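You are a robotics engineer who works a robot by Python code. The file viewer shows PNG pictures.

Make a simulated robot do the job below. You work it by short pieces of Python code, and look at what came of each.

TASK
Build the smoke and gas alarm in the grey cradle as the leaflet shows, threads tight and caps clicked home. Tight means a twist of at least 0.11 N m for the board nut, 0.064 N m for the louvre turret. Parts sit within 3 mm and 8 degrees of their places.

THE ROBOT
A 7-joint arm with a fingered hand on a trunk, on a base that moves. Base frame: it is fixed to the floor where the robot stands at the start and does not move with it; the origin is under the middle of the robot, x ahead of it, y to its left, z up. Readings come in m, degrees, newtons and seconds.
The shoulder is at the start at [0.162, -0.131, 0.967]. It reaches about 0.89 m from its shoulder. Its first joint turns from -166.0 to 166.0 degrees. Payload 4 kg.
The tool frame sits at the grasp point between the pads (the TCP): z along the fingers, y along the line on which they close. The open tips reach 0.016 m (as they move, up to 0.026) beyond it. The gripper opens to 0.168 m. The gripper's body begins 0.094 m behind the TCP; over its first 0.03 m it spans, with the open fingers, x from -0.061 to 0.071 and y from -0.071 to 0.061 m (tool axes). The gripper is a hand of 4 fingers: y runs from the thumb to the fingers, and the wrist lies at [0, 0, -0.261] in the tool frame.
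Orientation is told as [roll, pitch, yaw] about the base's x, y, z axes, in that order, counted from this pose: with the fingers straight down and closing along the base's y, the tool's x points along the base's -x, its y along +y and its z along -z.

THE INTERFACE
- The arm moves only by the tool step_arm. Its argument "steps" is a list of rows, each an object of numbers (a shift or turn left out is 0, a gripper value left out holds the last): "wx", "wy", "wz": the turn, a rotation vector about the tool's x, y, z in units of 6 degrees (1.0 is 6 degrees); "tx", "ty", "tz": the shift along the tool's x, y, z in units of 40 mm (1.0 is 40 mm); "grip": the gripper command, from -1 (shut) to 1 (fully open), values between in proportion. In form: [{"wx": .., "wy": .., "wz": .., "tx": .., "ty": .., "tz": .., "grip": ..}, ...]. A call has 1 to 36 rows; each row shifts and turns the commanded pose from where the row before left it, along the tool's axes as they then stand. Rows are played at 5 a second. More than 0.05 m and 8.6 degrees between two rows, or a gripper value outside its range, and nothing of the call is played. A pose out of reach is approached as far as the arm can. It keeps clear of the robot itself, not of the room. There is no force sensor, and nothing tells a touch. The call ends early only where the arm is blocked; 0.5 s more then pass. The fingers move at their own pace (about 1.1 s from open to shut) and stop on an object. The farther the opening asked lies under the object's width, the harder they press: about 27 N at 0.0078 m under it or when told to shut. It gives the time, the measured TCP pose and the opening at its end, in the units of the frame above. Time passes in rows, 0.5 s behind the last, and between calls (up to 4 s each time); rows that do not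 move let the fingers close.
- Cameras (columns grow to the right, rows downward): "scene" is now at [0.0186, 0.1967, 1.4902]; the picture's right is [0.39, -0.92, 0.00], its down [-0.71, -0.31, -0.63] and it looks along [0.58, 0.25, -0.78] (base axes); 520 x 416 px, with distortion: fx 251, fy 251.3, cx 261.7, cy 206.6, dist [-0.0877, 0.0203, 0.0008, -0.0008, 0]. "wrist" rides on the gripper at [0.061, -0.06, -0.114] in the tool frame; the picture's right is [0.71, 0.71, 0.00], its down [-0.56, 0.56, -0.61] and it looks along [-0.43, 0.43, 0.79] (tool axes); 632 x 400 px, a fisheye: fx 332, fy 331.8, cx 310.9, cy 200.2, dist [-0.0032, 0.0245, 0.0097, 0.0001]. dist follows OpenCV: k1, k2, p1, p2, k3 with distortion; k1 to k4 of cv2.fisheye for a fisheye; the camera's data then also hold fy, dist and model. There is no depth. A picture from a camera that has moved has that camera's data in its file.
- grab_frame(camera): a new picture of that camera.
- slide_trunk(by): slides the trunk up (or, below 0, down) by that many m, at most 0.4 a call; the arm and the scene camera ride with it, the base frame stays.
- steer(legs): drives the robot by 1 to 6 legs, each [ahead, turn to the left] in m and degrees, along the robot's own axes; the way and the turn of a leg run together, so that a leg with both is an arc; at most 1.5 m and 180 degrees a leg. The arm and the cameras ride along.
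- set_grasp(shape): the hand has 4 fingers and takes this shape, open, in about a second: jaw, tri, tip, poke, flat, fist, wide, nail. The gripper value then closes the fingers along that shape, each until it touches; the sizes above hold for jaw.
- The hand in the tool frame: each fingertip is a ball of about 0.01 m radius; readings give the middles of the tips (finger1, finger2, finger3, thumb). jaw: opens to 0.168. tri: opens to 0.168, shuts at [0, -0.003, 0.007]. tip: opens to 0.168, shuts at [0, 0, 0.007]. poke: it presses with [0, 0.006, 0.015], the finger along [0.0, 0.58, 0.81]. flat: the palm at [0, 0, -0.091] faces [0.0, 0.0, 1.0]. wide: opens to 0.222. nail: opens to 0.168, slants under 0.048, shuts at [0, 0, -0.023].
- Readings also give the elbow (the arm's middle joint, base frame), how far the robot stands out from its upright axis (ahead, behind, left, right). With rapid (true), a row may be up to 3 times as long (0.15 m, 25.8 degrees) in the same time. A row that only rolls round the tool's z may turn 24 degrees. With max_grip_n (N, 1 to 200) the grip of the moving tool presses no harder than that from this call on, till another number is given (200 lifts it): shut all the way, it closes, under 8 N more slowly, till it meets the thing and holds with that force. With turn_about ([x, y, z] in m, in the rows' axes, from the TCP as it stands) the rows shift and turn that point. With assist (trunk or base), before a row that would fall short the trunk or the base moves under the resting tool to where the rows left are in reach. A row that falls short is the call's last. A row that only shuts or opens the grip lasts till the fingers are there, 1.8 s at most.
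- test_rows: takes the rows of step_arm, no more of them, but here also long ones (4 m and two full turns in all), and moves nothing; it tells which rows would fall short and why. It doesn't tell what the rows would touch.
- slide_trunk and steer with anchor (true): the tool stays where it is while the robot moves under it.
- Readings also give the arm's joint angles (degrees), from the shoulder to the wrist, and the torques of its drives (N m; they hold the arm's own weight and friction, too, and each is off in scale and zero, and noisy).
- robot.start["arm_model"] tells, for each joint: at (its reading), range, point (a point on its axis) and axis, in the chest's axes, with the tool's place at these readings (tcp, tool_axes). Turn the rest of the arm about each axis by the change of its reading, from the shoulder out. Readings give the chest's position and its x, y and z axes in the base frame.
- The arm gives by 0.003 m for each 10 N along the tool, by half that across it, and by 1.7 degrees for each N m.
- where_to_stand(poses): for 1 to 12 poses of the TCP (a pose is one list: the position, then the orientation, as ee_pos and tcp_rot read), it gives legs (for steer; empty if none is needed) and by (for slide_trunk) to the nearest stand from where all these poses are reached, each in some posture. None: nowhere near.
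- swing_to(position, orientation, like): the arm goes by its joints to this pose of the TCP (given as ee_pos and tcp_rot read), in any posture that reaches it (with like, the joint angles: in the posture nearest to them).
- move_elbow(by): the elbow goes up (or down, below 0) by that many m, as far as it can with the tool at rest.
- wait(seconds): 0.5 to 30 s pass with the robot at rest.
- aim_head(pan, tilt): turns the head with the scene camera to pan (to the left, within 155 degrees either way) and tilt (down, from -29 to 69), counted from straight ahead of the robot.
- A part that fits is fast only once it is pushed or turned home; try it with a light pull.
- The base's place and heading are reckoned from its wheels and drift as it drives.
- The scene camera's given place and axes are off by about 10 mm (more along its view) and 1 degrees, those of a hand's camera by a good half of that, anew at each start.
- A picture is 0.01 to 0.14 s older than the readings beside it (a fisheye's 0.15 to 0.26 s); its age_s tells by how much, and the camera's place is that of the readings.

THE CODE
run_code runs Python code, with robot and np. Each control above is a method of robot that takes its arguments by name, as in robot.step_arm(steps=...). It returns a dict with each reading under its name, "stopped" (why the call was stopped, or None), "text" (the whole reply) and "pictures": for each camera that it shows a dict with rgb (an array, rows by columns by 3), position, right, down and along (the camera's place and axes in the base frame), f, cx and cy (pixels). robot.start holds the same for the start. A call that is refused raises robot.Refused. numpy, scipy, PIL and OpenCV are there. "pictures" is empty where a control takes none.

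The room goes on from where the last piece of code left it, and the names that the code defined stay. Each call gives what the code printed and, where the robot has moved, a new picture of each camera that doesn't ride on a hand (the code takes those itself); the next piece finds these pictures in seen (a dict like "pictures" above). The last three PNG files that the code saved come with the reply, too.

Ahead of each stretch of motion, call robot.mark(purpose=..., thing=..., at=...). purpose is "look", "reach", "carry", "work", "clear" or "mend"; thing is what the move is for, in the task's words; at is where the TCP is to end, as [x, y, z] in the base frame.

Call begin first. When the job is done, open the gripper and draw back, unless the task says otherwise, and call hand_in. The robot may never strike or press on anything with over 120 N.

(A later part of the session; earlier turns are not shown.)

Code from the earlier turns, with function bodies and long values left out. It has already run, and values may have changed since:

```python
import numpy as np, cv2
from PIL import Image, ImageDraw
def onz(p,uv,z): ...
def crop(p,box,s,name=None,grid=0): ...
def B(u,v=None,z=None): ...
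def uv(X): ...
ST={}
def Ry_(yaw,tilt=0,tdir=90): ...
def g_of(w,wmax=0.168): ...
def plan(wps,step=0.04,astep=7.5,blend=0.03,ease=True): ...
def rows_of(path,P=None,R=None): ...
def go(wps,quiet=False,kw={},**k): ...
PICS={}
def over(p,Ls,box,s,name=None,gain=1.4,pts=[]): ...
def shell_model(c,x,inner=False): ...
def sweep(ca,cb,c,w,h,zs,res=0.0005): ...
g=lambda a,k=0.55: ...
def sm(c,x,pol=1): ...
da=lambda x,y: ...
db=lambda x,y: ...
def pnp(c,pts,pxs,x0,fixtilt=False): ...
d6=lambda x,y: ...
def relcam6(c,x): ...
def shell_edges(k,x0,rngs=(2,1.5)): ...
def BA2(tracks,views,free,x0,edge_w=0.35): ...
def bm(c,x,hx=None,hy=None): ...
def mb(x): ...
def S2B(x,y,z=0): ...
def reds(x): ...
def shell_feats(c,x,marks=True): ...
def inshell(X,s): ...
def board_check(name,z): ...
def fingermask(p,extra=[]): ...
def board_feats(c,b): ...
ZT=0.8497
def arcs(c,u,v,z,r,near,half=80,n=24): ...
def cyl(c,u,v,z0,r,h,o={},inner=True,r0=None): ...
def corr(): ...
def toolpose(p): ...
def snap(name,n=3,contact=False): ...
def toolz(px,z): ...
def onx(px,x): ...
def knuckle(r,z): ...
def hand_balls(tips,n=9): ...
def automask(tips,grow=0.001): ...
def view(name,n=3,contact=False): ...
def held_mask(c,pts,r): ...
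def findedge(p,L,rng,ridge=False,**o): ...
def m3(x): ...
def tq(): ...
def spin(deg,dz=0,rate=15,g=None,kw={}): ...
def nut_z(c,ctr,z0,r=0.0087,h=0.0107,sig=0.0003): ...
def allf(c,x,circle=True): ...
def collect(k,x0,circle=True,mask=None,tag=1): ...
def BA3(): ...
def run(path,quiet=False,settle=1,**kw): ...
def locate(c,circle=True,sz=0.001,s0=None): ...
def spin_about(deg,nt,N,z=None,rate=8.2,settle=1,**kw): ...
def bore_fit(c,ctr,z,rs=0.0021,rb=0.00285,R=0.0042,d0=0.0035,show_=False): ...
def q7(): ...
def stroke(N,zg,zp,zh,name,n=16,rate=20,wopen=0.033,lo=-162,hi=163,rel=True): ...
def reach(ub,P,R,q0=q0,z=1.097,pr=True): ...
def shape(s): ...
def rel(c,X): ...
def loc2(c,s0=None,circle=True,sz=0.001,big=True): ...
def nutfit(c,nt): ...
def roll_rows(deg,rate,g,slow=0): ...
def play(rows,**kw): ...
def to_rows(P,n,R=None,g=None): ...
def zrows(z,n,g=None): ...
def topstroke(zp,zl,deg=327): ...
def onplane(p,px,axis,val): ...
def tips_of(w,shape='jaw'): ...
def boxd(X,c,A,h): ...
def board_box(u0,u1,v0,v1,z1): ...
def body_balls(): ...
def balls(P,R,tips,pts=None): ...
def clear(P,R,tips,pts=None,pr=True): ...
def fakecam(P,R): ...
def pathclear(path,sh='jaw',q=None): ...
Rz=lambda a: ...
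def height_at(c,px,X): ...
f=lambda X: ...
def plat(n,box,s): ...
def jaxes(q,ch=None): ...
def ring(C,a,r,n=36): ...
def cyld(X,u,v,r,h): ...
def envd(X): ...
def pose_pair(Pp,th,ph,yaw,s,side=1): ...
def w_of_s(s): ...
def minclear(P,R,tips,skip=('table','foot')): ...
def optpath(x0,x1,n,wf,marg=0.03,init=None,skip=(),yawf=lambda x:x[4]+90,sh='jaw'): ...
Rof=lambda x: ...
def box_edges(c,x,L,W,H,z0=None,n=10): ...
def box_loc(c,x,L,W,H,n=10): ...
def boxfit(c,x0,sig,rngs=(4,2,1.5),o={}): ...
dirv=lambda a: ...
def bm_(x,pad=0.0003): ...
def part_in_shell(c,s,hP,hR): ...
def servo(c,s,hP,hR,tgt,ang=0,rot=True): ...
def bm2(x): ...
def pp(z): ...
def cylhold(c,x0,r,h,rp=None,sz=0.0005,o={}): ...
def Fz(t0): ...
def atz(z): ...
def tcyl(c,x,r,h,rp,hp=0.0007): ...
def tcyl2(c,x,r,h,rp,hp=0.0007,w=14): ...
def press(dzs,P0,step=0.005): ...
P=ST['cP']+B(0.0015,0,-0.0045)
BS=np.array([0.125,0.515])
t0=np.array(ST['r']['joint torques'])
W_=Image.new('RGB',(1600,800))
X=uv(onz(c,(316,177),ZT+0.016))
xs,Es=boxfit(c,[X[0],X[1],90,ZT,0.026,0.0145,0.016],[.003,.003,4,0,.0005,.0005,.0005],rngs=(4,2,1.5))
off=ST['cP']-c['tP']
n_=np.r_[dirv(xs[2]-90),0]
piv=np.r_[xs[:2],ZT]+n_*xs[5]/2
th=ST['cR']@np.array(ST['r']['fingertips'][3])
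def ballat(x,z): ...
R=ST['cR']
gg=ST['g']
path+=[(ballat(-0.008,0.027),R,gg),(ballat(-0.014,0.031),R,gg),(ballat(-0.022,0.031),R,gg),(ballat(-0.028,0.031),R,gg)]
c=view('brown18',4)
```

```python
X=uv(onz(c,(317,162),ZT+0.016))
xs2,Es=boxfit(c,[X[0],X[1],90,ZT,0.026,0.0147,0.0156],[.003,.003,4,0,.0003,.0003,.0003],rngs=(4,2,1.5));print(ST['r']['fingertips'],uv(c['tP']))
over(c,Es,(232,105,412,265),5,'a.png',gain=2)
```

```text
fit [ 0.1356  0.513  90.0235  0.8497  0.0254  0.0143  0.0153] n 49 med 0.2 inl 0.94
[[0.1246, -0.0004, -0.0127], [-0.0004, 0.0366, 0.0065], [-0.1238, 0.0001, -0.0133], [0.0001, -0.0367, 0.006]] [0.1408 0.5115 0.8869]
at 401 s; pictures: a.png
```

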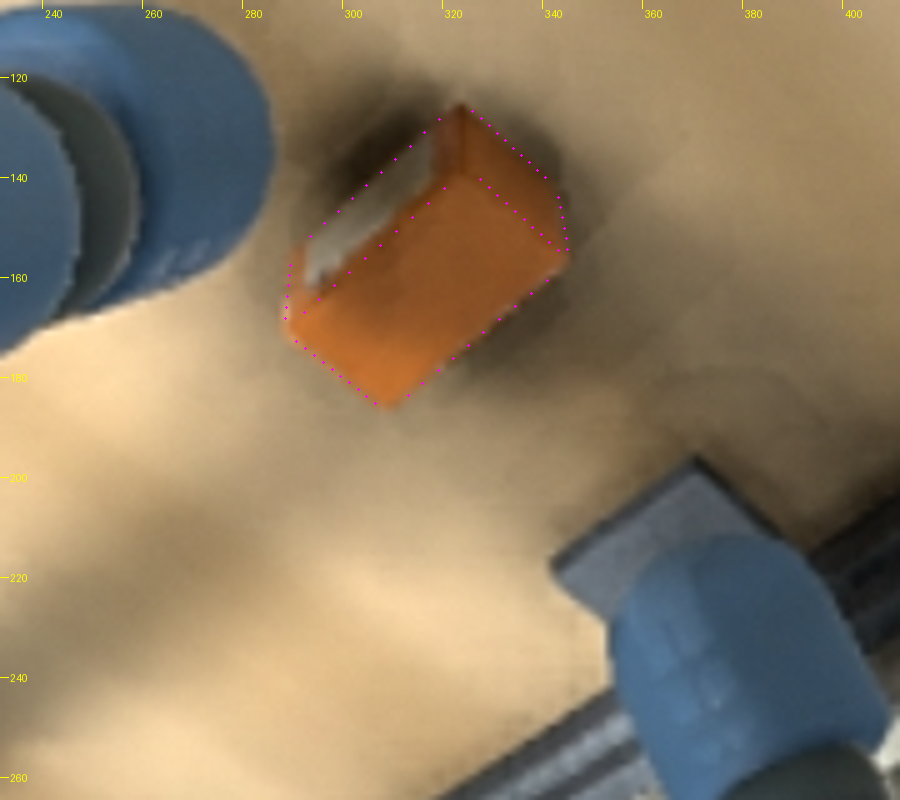

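```python
BC=np.array(xs2[:2]);off=(ST['cP']-c['tP'])*[1,1,0]+[0,0,-0.0012]
def pose_side(Pp,th,s_,yaw=180):
    R=Ry_(yaw,th,0);d=np.array([-0.7071,-0.7071,0])   # pair: finger3 and thumb
    return B(Pp)-R@(d*s_+[0,0,0.007])+off,R
Pp=np.r_[BC,ZT+0.012]
P1,R1=pose_side(Pp,50,0.0255);print(uv(P1),[np.round(uv(P1+R1@np.array(t)),3).tolist() for t in tips_of(w_of_s(0.0255))]);clear(P1,R1,tips_of(w_of_s(0.0255)))
go([dict(P=B(0.125,0.513,0.915),R=Ry_(210,8,0))],quiet=True,kw=dict(settle=0))
shape('jaw')
wps=[dict(P=P1+B(-0.012,0,0.035),R=Ry_(180,46,0),g=g_of(w_of_s(0.0255))),dict(P=P1+B(-0.002,0,0.012),R=R1,step=0.012)]
path=plan(wps);t=robot.test_rows(steps=rows_of(path))['text'];print(t);assert 'every row' in t
run(path,settle=2);print(ST['r']['fingertips'])
c=view('brown19',4)
xs3,Es=boxfit(c,xs2,[.003,.003,4,0,0,0,0],rngs=(5,2,1.5))
over(c,Es,(0,0,632,400),2.4,'a.png',gain=1.5)
```

```text
[0.1465 0.5123 0.8845] [[0.168, 0.538, 0.9], [0.168, 0.487, 0.9], [0.135, 0.487, 0.86], [0.135, 0.538, 0.86]]
{'l1': (147.7, 'cam'), 'l2': (354.6, 'cam'), 'wall': (389.0, 'cam'), 'rwall': (525.0, 'finger1'), 'foot': (150.8, 'cam'), 'rib': (165.3, 'cam'), 'table': (-1.0, 'finger3'), 'greycap': (334.8, 'cam'), 'lens': (295.7, 'cam')}
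  err uvz mm [0.9 0.4 3.4] deg [-0.2  -0.12  0.05]
every row is in reach
fingertips at the last pose, as now bent (base frame): [[0.546, 0.273, 0.945], [0.452, 0.181, 0.945], [0.391, 0.239, 0.844], [0.485, 0.332, 0.844]]
t 405.9 uvz [0.1452 0.5136 0.8984] rot [40.3, 33.0, -167.6] w 0.0541 jaw stop None
  q [26.3, 101.4, 34.7, 119.6, 37.6, -8.8, 90.7] tq [0.0, -0.22, -13.99, -3.53, 1.51, -0.76, 0.0] chestz 1.0987 base [-0.0868  0.2066] 134.4
  err uvz mm [0.8 1.4 1.9] deg [ 0.09 -0.24  0.04]
[[0.0364, 0.0003, 0.0056], [0.0001, 0.0358, 0.0055], [-0.0356, -0.0003, 0.006], [-0.0009, -0.0357, 0.0065]]
fit [ 0.1367  0.5134 90.2004  0.8497  0.0254  0.0143  0.0153] n 25 med 0.14 inl 1.0
at 406 s; pictures: scene, a.png
```

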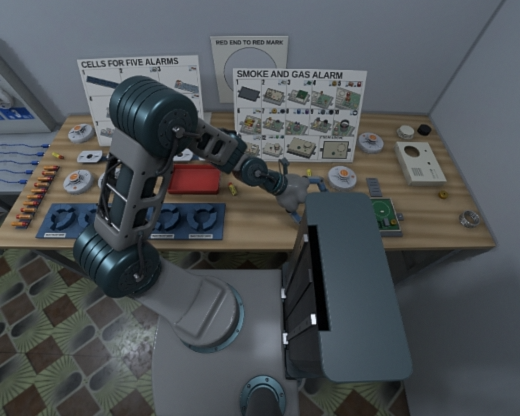

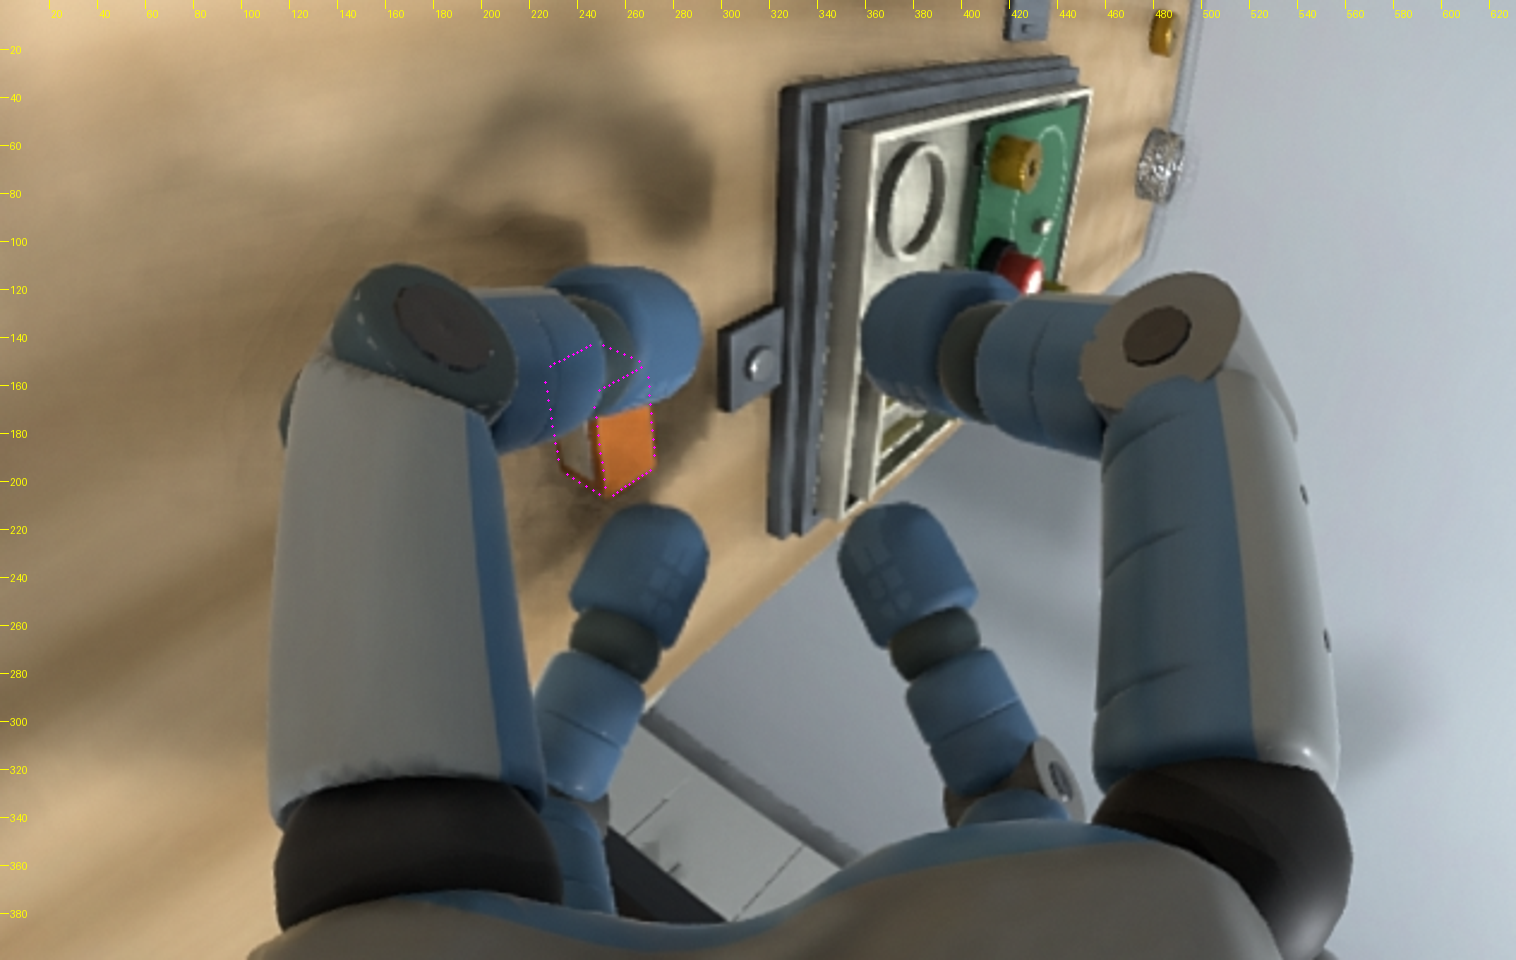

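```python
off=ST['cP']-c['tP'];print(uv(off));off[2]=-0.0015
Pp=np.r_[xs3[:2],ZT+0.0122];t0=np.array(ST['r']['joint torques'])
P1,R1=pose_side(Pp,50,0.0253);P2,_=pose_side(Pp-[0,0,0.0005],50,0.0228);P3,_=pose_side(Pp-[0,0,0.001],50,0.0208)
go([dict(P=P1,step=0.006)],quiet=True,kw=dict(settle=0));print(Fz(t0))
run([(P2,R1,g_of(w_of_s(0.023))),(P3,R1,g_of(w_of_s(0.021)))],quiet=True,settle=0,max_grip_n=9)
play([dict(grip=-1.),dict(),dict(),dict(),dict()],max_grip_n=9)
c1=view('brown20',2,True)
s_=np.hypot(*ST['r']['fingertips'][2][:2])/2/1.41421+np.hypot(*ST['r']['fingertips'][3][:2])/2/1.41421;print(s_)
Pq=np.r_[xs3[0]-0.012,xs3[1],ZT+0.022]
wps=[dict(P=P3+[0,0,0.01],step=0.006)]+[dict(zip(('P','R'),pose_side(Pq*f+(Pp+[0,0,0.01])*(1-f),50-56*f,s_))) for f in (0.33,0.66,1)]
go(wps,quiet=True,kw=dict(settle=1));print(ST['r']['fingertips'])
c=view('brown21',2)
W_=Image.new('RGB',(1600,800))
for i,n in enumerate(['brown20','brown21']): W_.paste(crop(g(PICS[n]['rgb'],0.6),(222,125,352,255),6,grid=10),(i*800,0))
W_.save('a.png')
```

```text
[ 0.0001 -0.0011 -0.0011]
  err uvz mm [1.6 0.4 2.8] deg [ 0.05 -0.11 -0.01]
[-0.6 -0.2  0.3]
  err uvz mm [1.5 0.1 2.1] deg [ 0.05 -0.11 -0.01]
t 409.3 q7 92.1 P [0.1463 0.5126 0.8823] err [1.5 0.3 2.5] tq [0.16, -0.01, -14.39, -3.6, 1.48, -0.8, 0.01] tips [[16, 0, 2], [0, 17, 1], [-27, 0, 6], [1, -29, 7]]
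0.019730806983829334
  err uvz mm [1.3 0.9 2.6] deg [-0.15  0.22  0.14]
[[0.0159, 0.0001, 0.0018], [0.0003, 0.0166, 0.0014], [-0.0268, 0.0007, 0.0041], [0.0006, -0.0287, 0.0066]]
at 412 s; pictures: scene, a.png
```

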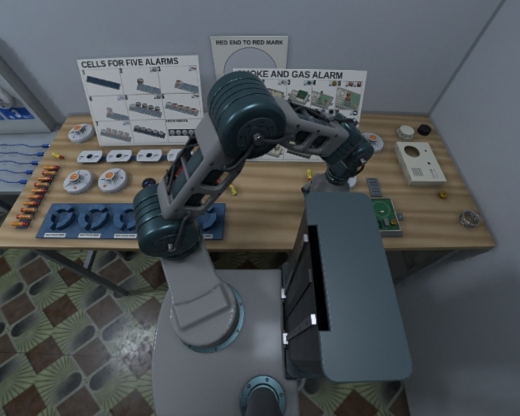

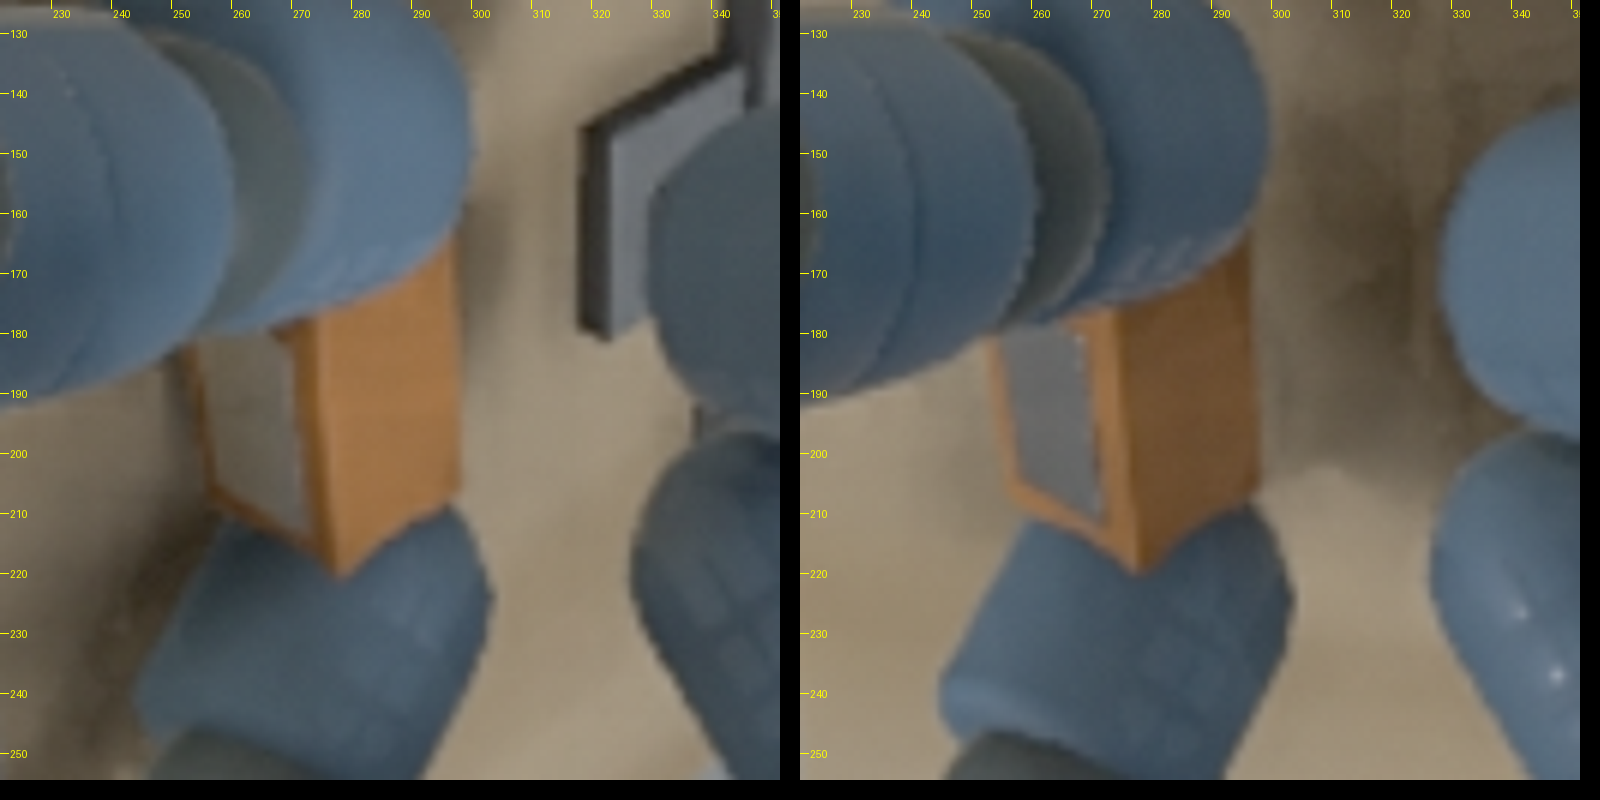

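```python
import inspect
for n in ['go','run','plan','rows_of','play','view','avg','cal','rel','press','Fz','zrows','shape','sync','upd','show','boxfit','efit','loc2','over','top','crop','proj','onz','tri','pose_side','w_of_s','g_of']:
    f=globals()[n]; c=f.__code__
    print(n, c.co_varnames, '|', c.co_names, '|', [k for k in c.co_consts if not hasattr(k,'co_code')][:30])
c=view('w_hold',3)
print(type(c), c.keys())
print(uv(ST['P']), uv(ST['cP']), Pq, s_)
```

```text
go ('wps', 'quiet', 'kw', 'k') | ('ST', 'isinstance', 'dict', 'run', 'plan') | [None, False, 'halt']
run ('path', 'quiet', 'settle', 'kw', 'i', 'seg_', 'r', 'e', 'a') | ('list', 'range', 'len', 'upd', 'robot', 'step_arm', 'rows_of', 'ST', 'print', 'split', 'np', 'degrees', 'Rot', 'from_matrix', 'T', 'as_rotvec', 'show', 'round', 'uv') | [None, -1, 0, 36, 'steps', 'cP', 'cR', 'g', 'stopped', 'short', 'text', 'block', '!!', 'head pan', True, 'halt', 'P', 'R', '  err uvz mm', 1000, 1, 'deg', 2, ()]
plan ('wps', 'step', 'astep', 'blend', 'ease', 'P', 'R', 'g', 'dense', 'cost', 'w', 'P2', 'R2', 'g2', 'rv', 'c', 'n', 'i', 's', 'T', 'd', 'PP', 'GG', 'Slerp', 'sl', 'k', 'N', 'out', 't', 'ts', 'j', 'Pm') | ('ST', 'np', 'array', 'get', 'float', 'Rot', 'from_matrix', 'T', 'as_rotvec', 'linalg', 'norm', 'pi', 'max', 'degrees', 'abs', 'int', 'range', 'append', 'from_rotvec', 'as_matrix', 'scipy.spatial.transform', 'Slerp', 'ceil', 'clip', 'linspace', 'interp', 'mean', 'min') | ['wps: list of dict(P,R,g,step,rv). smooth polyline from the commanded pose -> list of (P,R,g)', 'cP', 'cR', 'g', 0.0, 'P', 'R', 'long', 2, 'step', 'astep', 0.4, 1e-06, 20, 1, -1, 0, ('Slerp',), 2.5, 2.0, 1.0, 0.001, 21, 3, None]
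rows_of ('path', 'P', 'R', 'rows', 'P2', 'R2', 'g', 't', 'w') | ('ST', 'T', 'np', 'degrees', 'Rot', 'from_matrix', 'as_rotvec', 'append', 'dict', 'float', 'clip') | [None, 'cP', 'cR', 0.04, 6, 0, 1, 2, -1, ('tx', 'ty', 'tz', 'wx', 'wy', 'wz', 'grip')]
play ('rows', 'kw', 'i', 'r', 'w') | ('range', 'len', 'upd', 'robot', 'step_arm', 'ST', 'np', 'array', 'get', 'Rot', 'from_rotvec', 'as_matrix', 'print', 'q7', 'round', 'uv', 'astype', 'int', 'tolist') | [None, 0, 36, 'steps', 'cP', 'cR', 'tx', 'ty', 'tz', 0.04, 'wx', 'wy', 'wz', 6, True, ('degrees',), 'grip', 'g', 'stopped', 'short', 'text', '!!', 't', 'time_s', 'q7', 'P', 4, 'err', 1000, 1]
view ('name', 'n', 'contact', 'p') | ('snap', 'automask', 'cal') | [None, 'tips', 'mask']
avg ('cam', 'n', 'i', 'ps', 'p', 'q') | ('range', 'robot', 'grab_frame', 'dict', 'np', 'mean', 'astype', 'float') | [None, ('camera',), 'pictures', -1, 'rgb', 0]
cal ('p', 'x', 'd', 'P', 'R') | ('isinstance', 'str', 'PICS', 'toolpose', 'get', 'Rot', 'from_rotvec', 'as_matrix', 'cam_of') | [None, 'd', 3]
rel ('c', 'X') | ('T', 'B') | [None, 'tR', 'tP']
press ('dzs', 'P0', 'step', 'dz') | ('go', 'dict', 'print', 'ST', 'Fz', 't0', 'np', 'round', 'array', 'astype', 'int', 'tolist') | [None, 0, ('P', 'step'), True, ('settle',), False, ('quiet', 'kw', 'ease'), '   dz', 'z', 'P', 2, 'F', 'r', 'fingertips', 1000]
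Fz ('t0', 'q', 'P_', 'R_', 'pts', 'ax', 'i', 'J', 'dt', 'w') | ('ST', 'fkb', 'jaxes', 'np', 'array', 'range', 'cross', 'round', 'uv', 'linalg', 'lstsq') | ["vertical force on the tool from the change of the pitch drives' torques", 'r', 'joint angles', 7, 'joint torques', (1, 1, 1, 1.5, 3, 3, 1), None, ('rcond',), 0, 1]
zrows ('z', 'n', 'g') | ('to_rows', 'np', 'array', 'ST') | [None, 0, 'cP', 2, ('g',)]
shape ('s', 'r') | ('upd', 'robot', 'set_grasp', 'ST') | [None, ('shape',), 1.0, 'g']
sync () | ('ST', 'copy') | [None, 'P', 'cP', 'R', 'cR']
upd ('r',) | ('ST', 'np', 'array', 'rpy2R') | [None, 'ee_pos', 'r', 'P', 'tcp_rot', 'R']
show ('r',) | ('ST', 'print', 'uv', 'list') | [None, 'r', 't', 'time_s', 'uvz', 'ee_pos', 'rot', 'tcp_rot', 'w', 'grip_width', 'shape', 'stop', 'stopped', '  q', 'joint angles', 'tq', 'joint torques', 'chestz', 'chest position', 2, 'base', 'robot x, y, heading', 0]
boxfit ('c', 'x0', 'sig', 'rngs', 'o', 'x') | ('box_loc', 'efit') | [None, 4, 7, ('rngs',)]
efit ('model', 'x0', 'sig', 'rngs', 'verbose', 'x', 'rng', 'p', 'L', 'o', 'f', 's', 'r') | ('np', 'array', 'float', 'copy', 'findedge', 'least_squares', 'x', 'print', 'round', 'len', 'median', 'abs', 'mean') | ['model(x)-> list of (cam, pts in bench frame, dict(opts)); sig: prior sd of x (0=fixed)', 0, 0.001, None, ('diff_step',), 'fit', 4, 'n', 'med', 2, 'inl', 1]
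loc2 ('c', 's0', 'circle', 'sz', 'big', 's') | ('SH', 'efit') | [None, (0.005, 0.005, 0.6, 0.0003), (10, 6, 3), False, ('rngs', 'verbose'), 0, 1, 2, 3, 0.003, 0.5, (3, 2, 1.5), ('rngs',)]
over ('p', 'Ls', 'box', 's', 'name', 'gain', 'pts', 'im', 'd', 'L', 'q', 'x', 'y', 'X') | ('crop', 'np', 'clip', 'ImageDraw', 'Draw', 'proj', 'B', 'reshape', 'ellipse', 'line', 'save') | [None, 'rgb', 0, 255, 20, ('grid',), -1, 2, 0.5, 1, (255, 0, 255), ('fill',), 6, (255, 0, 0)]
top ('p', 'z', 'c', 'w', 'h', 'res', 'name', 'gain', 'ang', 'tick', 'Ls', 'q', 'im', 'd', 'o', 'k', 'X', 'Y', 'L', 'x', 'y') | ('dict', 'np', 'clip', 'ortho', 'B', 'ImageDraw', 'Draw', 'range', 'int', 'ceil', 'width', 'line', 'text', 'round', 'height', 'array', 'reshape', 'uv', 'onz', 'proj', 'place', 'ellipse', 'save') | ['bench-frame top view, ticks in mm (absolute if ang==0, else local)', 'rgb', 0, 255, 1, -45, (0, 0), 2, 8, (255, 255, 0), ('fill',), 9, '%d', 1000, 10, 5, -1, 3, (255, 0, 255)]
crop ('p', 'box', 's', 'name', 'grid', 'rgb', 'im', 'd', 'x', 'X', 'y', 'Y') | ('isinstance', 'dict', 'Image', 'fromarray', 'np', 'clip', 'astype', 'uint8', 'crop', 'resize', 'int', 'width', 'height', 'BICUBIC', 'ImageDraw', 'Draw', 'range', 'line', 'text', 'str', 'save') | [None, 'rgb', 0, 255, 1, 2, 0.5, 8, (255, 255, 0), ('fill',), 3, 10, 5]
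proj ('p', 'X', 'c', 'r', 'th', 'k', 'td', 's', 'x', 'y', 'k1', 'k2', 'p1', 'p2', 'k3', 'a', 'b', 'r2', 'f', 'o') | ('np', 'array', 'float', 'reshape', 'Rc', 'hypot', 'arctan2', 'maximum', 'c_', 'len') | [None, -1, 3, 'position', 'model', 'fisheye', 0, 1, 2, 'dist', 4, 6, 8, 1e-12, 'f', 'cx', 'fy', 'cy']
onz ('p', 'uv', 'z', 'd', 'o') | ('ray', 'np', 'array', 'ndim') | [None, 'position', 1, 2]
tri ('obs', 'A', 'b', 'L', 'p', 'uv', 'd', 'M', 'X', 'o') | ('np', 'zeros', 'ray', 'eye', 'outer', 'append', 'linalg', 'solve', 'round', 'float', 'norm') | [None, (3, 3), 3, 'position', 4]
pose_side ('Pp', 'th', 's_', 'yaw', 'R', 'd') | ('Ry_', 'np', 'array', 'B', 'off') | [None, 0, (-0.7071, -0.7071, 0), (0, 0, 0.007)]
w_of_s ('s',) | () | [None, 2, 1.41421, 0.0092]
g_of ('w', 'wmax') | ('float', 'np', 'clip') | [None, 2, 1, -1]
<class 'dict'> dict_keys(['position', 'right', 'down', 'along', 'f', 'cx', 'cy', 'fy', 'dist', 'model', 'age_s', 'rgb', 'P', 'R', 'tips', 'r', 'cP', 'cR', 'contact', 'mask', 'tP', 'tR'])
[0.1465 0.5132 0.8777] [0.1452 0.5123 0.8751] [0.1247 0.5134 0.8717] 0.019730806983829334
at 412 s; pictures: none, as the robot has not moved
```

```python
crop(c,(0,0,632,400),2,'a.png')
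print(ST['r']['text'])
import dis
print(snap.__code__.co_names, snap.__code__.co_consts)
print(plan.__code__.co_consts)
```

```text
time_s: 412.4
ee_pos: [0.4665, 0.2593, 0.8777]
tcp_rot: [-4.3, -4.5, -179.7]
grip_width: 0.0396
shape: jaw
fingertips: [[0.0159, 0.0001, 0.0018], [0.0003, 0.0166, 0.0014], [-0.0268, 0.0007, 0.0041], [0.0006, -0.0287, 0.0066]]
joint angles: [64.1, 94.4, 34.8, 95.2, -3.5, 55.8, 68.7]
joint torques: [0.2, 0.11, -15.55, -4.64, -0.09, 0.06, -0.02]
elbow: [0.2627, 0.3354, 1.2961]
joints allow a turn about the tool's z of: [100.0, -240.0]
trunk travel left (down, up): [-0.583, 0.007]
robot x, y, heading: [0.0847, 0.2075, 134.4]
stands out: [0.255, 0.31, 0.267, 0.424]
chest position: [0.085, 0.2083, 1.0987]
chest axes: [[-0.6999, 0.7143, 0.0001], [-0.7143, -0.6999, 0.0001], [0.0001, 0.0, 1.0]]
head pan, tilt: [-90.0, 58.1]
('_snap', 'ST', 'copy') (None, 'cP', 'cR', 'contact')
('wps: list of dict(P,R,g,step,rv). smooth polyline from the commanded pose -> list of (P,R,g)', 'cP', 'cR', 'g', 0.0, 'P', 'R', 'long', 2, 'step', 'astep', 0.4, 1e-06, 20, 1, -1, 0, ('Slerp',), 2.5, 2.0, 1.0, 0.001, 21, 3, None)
at 412 s; pictures: a.png
```

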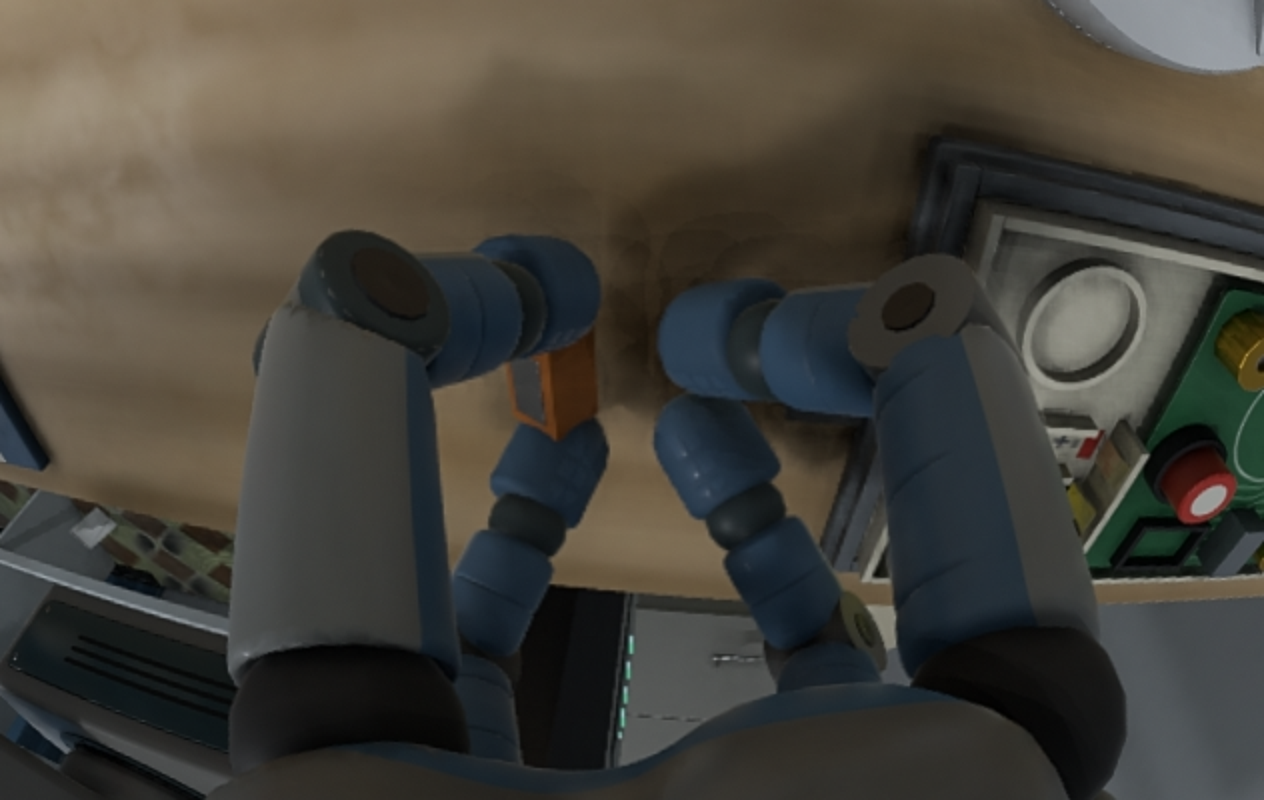

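```python
o=pose_side(Pq,-6,s_); print(o)
Pl=np.array([Pq[0],Pq[1],ZT+0.0125])
P,R=pose_side(Pl,-6,s_)
print(uv(P), g_of(0.06))
robot.mark(purpose="mend",thing="brown sensor",at=[float(x) for x in P])
go([dict(P=P,R=R,step=0.004)],kw=dict(settle=2))
c=view('w_low',3); crop(c,(160,60,480,300),4,'a.png')
print(ST['r']['fingertips'], ST['r']['joint torques'])
```

```text
(array([0.4649, 0.2596, 0.8751]), array([[ 0.9973, -0.0027, -0.0739],
       [ 0.0027, -0.9973,  0.0739],
       [-0.0739, -0.0739, -0.9945]]))
[0.1452 0.5123 0.8656] -0.2857142857142858
t 414.2 uvz [0.1459 0.5113 0.8685] rot [-4.2, -4.5, -179.7] w 0.0396 jaw stop None
  q [64.0, 94.3, 36.1, 95.4, -3.3, 54.2, 68.6] tq [0.12, -0.08, -15.57, -4.6, -0.1, 0.17, -0.01] chestz 1.0987 base [-0.0868  0.2066] 134.4
  err uvz mm [ 0.7 -1.   2.9] deg [-0.22  0.15  0.15]
[[0.0159, 0.0001, 0.0018], [0.0003, 0.0166, 0.0014], [-0.0273, -0.0002, 0.0066], [0.0006, -0.0287, 0.0066]] [0.12, -0.08, -15.57, -4.6, -0.1, 0.17, -0.01]
at 414 s; pictures: scene, a.png
```

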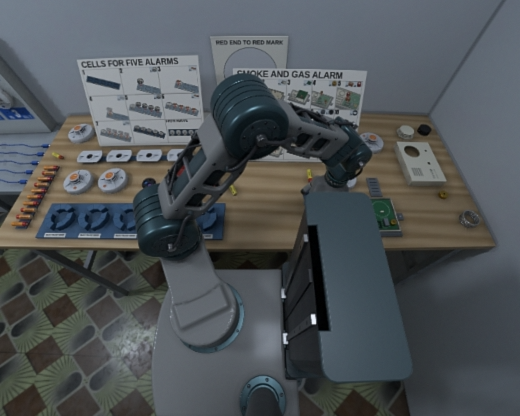

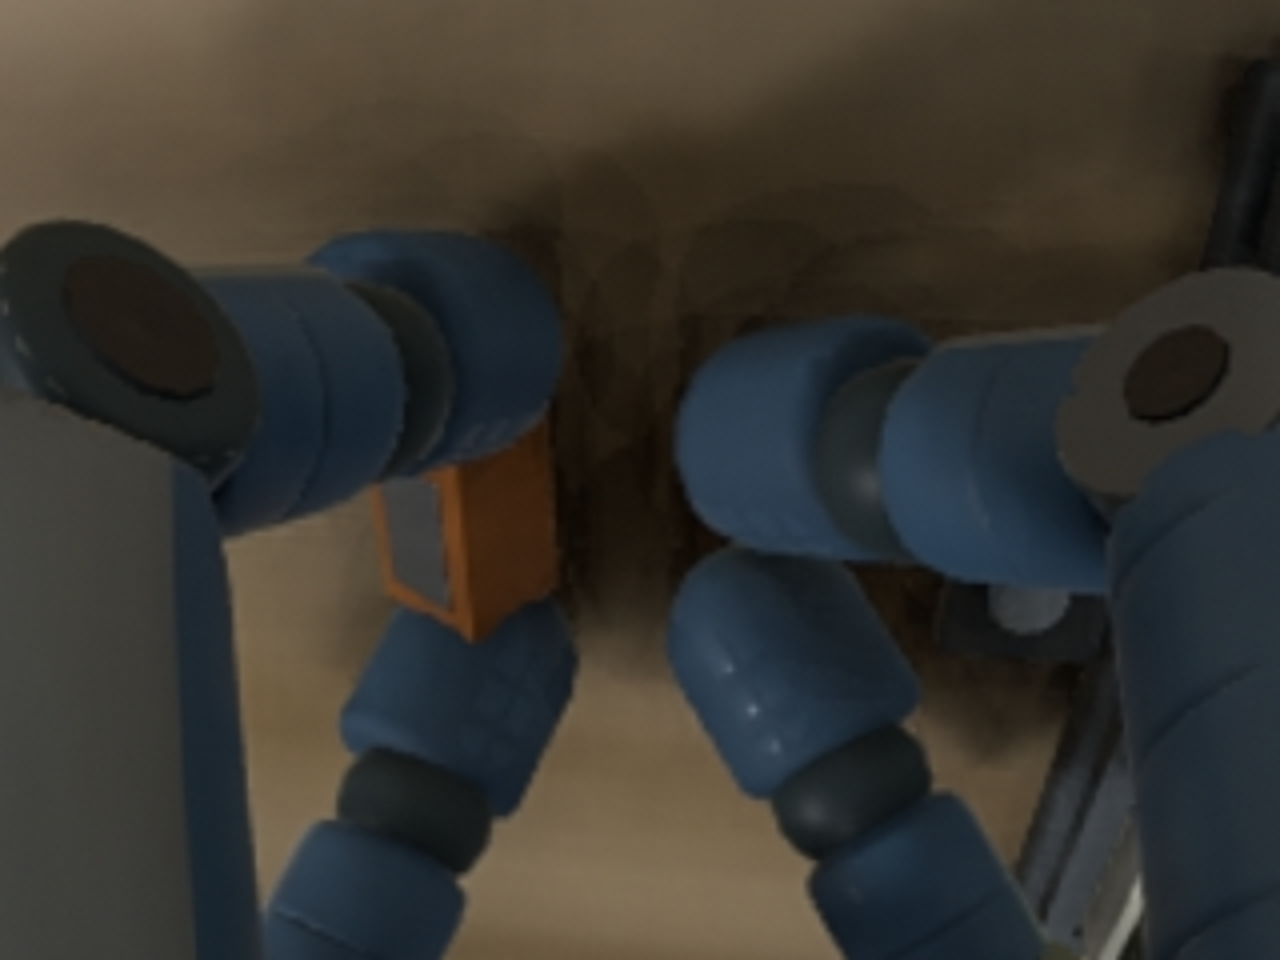

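```python
robot.mark(purpose="mend",thing="brown sensor",at=[float(x) for x in ST['cP']])
play([dict(grip=g_of(0.062)),dict(),dict()],max_grip_n=200)
c=view('w_rel',3); crop(c,(160,60,480,300),4,'a.png')
print(ST['r']['fingertips'], ST['r']['joint torques'], ST['g'])
```

```text
t 416.1 q7 68.6 P [0.1456 0.5122 0.8715] err [ 0.4 -0.1  5.9] tq [0.62, 0.48, -12.36, -3.47, 0.24, -0.44, -0.02] tips [[41, 0, 7], [0, 41, 8], [-41, 1, 6], [0, -39, 6]]
[[0.0408, 0.0001, 0.007], [-0.0004, 0.0413, 0.0078], [-0.0414, 0.0007, 0.0059], [-0.0002, -0.0393, 0.0058]] [0.62, 0.48, -12.36, -3.47, 0.24, -0.44, -0.02] -0.261904761904762
at 416 s; pictures: scene, a.png
```

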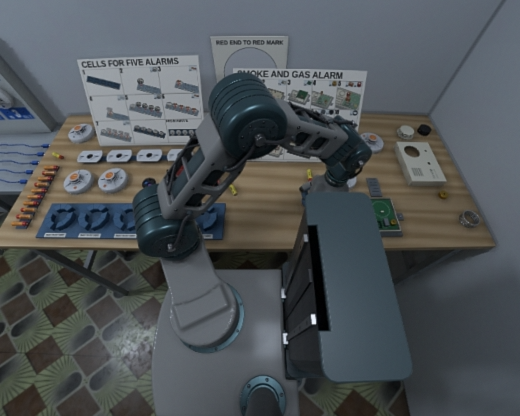

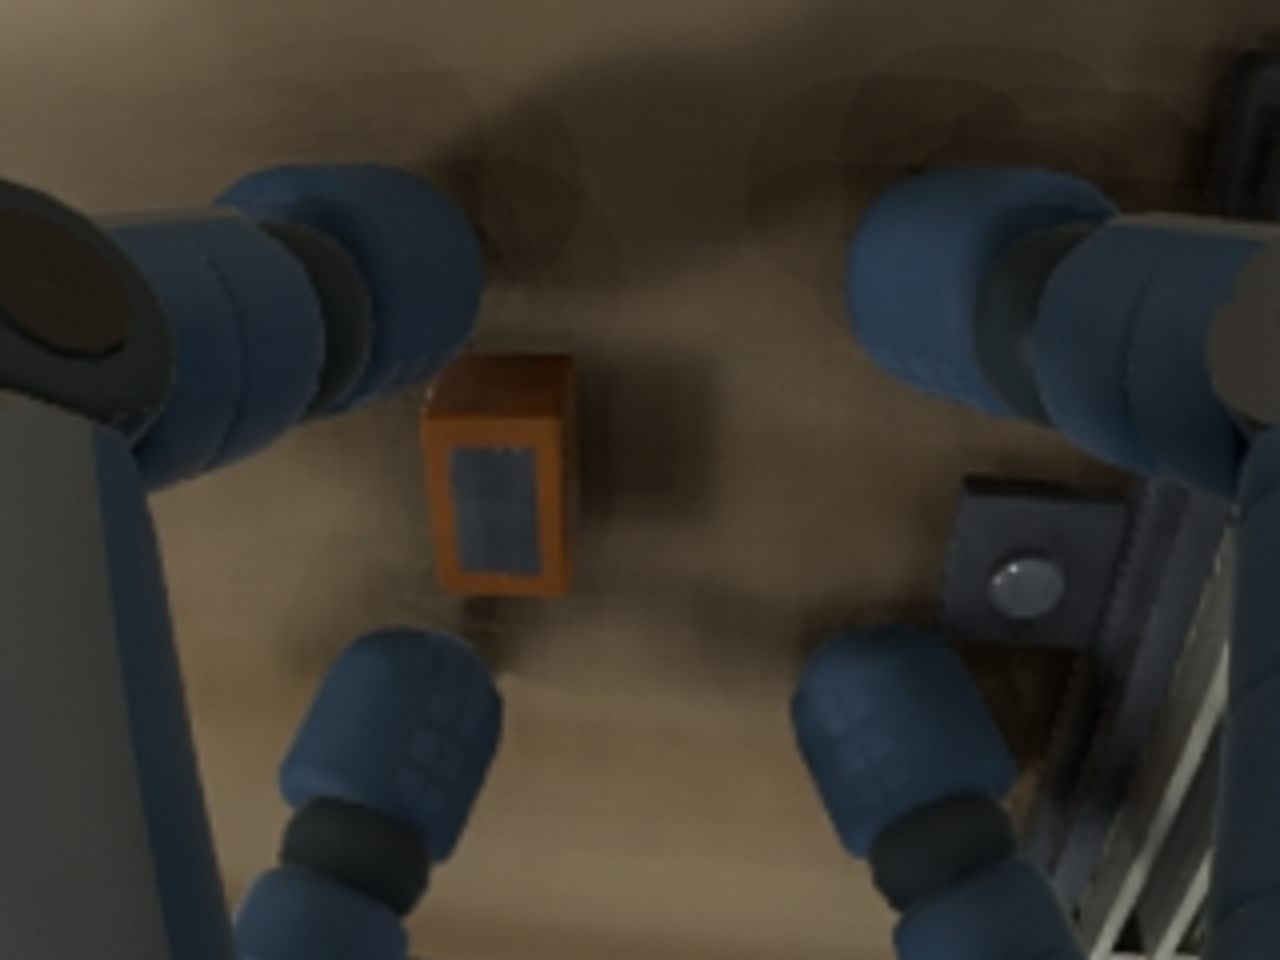

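```python
px=np.array([160+497/4,60+510/4])
X=uv(onz(c,px,ZT+0.0145)); print(X)
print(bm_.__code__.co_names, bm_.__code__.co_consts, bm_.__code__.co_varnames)
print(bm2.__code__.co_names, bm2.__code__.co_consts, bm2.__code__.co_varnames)
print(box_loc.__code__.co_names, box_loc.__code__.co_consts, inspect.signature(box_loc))
x=boxfit(c,[X[0],X[1],90,ZT,0.0256,0.0156,0.0145],[0.005,0.005,5,0,0,0,0])
print(x)
L=bm2(x) if False else None
dis.dis(boxfit)
```

```text
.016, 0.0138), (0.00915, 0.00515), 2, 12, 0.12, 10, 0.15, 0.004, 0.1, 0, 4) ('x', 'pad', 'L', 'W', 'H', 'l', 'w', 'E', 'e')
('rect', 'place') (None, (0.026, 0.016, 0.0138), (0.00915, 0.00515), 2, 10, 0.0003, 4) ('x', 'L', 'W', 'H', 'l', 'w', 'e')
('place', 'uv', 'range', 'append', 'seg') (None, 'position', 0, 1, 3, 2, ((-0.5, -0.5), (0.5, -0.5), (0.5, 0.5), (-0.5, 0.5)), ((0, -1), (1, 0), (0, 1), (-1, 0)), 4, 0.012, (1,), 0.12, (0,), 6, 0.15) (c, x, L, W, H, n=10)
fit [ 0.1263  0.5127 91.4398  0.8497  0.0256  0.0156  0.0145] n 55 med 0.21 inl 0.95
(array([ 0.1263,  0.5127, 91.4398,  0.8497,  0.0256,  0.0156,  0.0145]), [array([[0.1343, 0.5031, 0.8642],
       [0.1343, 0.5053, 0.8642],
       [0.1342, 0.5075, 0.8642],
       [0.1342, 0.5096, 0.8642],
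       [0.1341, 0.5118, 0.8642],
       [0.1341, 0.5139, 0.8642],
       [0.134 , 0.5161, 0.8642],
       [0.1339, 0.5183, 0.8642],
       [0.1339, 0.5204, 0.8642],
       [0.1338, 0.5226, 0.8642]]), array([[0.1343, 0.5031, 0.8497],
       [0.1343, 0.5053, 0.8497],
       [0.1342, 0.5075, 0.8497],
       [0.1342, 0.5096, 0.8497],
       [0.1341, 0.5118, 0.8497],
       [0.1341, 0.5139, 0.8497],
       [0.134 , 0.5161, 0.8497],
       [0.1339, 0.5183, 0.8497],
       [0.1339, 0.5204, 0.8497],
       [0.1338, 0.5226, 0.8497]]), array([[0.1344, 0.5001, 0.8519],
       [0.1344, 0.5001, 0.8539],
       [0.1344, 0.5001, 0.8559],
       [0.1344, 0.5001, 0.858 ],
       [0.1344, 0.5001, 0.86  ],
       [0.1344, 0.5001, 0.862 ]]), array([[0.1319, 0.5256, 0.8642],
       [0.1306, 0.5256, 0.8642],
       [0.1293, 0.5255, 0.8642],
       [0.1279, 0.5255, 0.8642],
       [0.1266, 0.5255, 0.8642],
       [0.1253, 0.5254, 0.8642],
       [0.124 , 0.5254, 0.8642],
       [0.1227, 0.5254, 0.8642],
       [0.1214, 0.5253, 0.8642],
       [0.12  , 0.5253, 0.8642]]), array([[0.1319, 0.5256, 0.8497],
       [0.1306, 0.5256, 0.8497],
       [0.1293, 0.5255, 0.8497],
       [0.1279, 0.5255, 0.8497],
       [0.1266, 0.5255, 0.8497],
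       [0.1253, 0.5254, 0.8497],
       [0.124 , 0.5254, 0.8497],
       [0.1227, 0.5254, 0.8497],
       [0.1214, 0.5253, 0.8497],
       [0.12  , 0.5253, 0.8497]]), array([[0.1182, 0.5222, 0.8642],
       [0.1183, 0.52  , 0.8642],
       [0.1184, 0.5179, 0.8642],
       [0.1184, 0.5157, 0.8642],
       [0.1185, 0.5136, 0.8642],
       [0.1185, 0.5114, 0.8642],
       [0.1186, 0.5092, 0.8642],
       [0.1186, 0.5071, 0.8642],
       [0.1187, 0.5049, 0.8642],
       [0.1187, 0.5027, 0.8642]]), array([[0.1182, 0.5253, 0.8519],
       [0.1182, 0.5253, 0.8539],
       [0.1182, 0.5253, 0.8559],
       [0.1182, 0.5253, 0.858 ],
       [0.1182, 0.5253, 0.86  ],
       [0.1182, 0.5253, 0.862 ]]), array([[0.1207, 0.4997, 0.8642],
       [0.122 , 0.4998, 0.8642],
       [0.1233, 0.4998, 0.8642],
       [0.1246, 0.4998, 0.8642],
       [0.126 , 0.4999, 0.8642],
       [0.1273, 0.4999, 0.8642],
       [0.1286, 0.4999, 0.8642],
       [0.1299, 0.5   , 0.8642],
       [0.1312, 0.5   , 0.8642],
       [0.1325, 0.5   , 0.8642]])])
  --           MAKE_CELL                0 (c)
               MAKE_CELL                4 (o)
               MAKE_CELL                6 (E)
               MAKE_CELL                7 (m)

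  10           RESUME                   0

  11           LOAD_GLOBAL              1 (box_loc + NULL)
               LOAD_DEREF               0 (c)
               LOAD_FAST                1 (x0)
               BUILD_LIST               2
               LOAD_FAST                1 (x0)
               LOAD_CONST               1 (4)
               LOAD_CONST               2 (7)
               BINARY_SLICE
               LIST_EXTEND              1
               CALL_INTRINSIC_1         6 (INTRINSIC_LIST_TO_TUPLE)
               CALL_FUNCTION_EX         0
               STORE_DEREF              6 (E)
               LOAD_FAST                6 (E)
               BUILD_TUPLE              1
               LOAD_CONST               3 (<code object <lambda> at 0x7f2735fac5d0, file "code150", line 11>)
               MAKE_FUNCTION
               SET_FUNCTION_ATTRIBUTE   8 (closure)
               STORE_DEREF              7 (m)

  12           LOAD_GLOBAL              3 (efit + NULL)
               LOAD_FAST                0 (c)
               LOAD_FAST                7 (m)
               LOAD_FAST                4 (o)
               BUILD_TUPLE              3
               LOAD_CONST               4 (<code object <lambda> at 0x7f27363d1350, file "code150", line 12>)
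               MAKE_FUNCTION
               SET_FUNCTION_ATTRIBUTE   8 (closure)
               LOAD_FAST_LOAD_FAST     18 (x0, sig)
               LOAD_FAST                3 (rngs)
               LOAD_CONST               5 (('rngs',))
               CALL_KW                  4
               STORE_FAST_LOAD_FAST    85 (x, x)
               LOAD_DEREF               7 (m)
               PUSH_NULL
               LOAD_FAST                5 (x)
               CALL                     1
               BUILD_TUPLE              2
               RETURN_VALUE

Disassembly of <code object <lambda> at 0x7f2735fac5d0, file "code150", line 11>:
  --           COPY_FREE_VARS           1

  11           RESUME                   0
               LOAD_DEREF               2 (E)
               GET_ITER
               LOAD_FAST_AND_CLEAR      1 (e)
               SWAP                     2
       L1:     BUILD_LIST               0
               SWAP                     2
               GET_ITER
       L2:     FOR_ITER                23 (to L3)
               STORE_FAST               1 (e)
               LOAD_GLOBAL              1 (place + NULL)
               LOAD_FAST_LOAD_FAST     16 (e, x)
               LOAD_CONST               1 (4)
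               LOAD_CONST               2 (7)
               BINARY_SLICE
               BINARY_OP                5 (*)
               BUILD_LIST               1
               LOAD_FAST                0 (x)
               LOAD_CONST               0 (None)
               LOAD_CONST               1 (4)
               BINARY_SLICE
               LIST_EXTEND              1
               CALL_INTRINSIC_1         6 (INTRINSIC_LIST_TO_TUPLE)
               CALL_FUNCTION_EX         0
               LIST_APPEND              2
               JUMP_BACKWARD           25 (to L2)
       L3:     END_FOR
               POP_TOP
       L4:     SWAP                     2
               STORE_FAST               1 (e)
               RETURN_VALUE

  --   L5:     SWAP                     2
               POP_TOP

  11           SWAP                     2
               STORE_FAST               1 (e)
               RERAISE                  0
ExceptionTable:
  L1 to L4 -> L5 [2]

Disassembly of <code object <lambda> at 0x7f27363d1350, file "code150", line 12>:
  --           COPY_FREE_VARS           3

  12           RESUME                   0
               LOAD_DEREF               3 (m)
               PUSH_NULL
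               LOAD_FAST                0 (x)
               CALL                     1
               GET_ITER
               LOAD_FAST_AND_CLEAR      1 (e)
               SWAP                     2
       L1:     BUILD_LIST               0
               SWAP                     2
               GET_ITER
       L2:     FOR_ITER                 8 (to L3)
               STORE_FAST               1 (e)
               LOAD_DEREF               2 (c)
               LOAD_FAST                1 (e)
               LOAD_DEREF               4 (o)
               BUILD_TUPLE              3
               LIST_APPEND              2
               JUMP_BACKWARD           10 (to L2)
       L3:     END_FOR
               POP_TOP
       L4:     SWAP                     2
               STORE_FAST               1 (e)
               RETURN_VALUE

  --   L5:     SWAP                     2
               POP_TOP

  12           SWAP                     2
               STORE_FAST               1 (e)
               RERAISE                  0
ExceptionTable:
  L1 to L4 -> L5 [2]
at 416 s; pictures: none, as the robot has not moved
```

```python
xb=x[0].copy()
Rg=Ry_(226.4)
print(uv(Rg[:,1]),uv(Rg[:,0]))
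Pg=B(xb[0],xb[1],ZT+0.0215)
robot.mark(purpose="mend",thing="brown sensor",at=[float(a) for a in Pg])
go([dict(P=ST['cP']+np.array([0,0,0.03]),R=Ry_(182)),dict(P=B(xb[0],xb[1],0.925),R=Rg)],kw=dict(settle=0),quiet=True)
shape('tip')
go([dict(P=B(xb[0],xb[1],0.900),R=Rg,g=g_of(0.040))],kw=dict(settle=3,max_grip_n=200))
print(ST['r']['fingertips'])
c=view('w_bg',3); crop(c,(0,0,632,400),2,'a.png')
xb2,Ls=boxfit(c,list(xb),[0.005,0.005,5,0,0,0,0])
over(c,Ls,(230,100,410,260),6,'b.png')
```

```text
[0.9997 0.0244 0.    ] [-0.0244  0.9997  0.    ]
  err uvz mm [ 0.  -0.   1.8] deg [-0.1 -0.1  0.3]
t 421.7 uvz [0.1288 0.5127 0.9038] rot [0.1, -0.1, -133.4] w 0.0402 tip stop None
  q [56.5, 98.3, 27.7, 100.9, 0.4, 51.4, 22.8] tq [0.19, -0.13, -14.33, -4.99, 0.01, 0.04, 0.0] chestz 1.0987 base [-0.0868  0.2066] 134.4
  err uvz mm [2.5 0.1 3.8] deg [-0.1 -0.1  0.2]
[[0.1231, 0.0002, -0.0121], [0.0004, 0.0264, 0.0051], [-0.1227, -0.0003, -0.0122], [0.0003, -0.0254, 0.005]]
fit [ 0.1253  0.5132 91.2418  0.8497  0.0256  0.0156  0.0145] n 26 med 0.19 inl 0.96
at 422 s; pictures: scene, a.png, b.png
```

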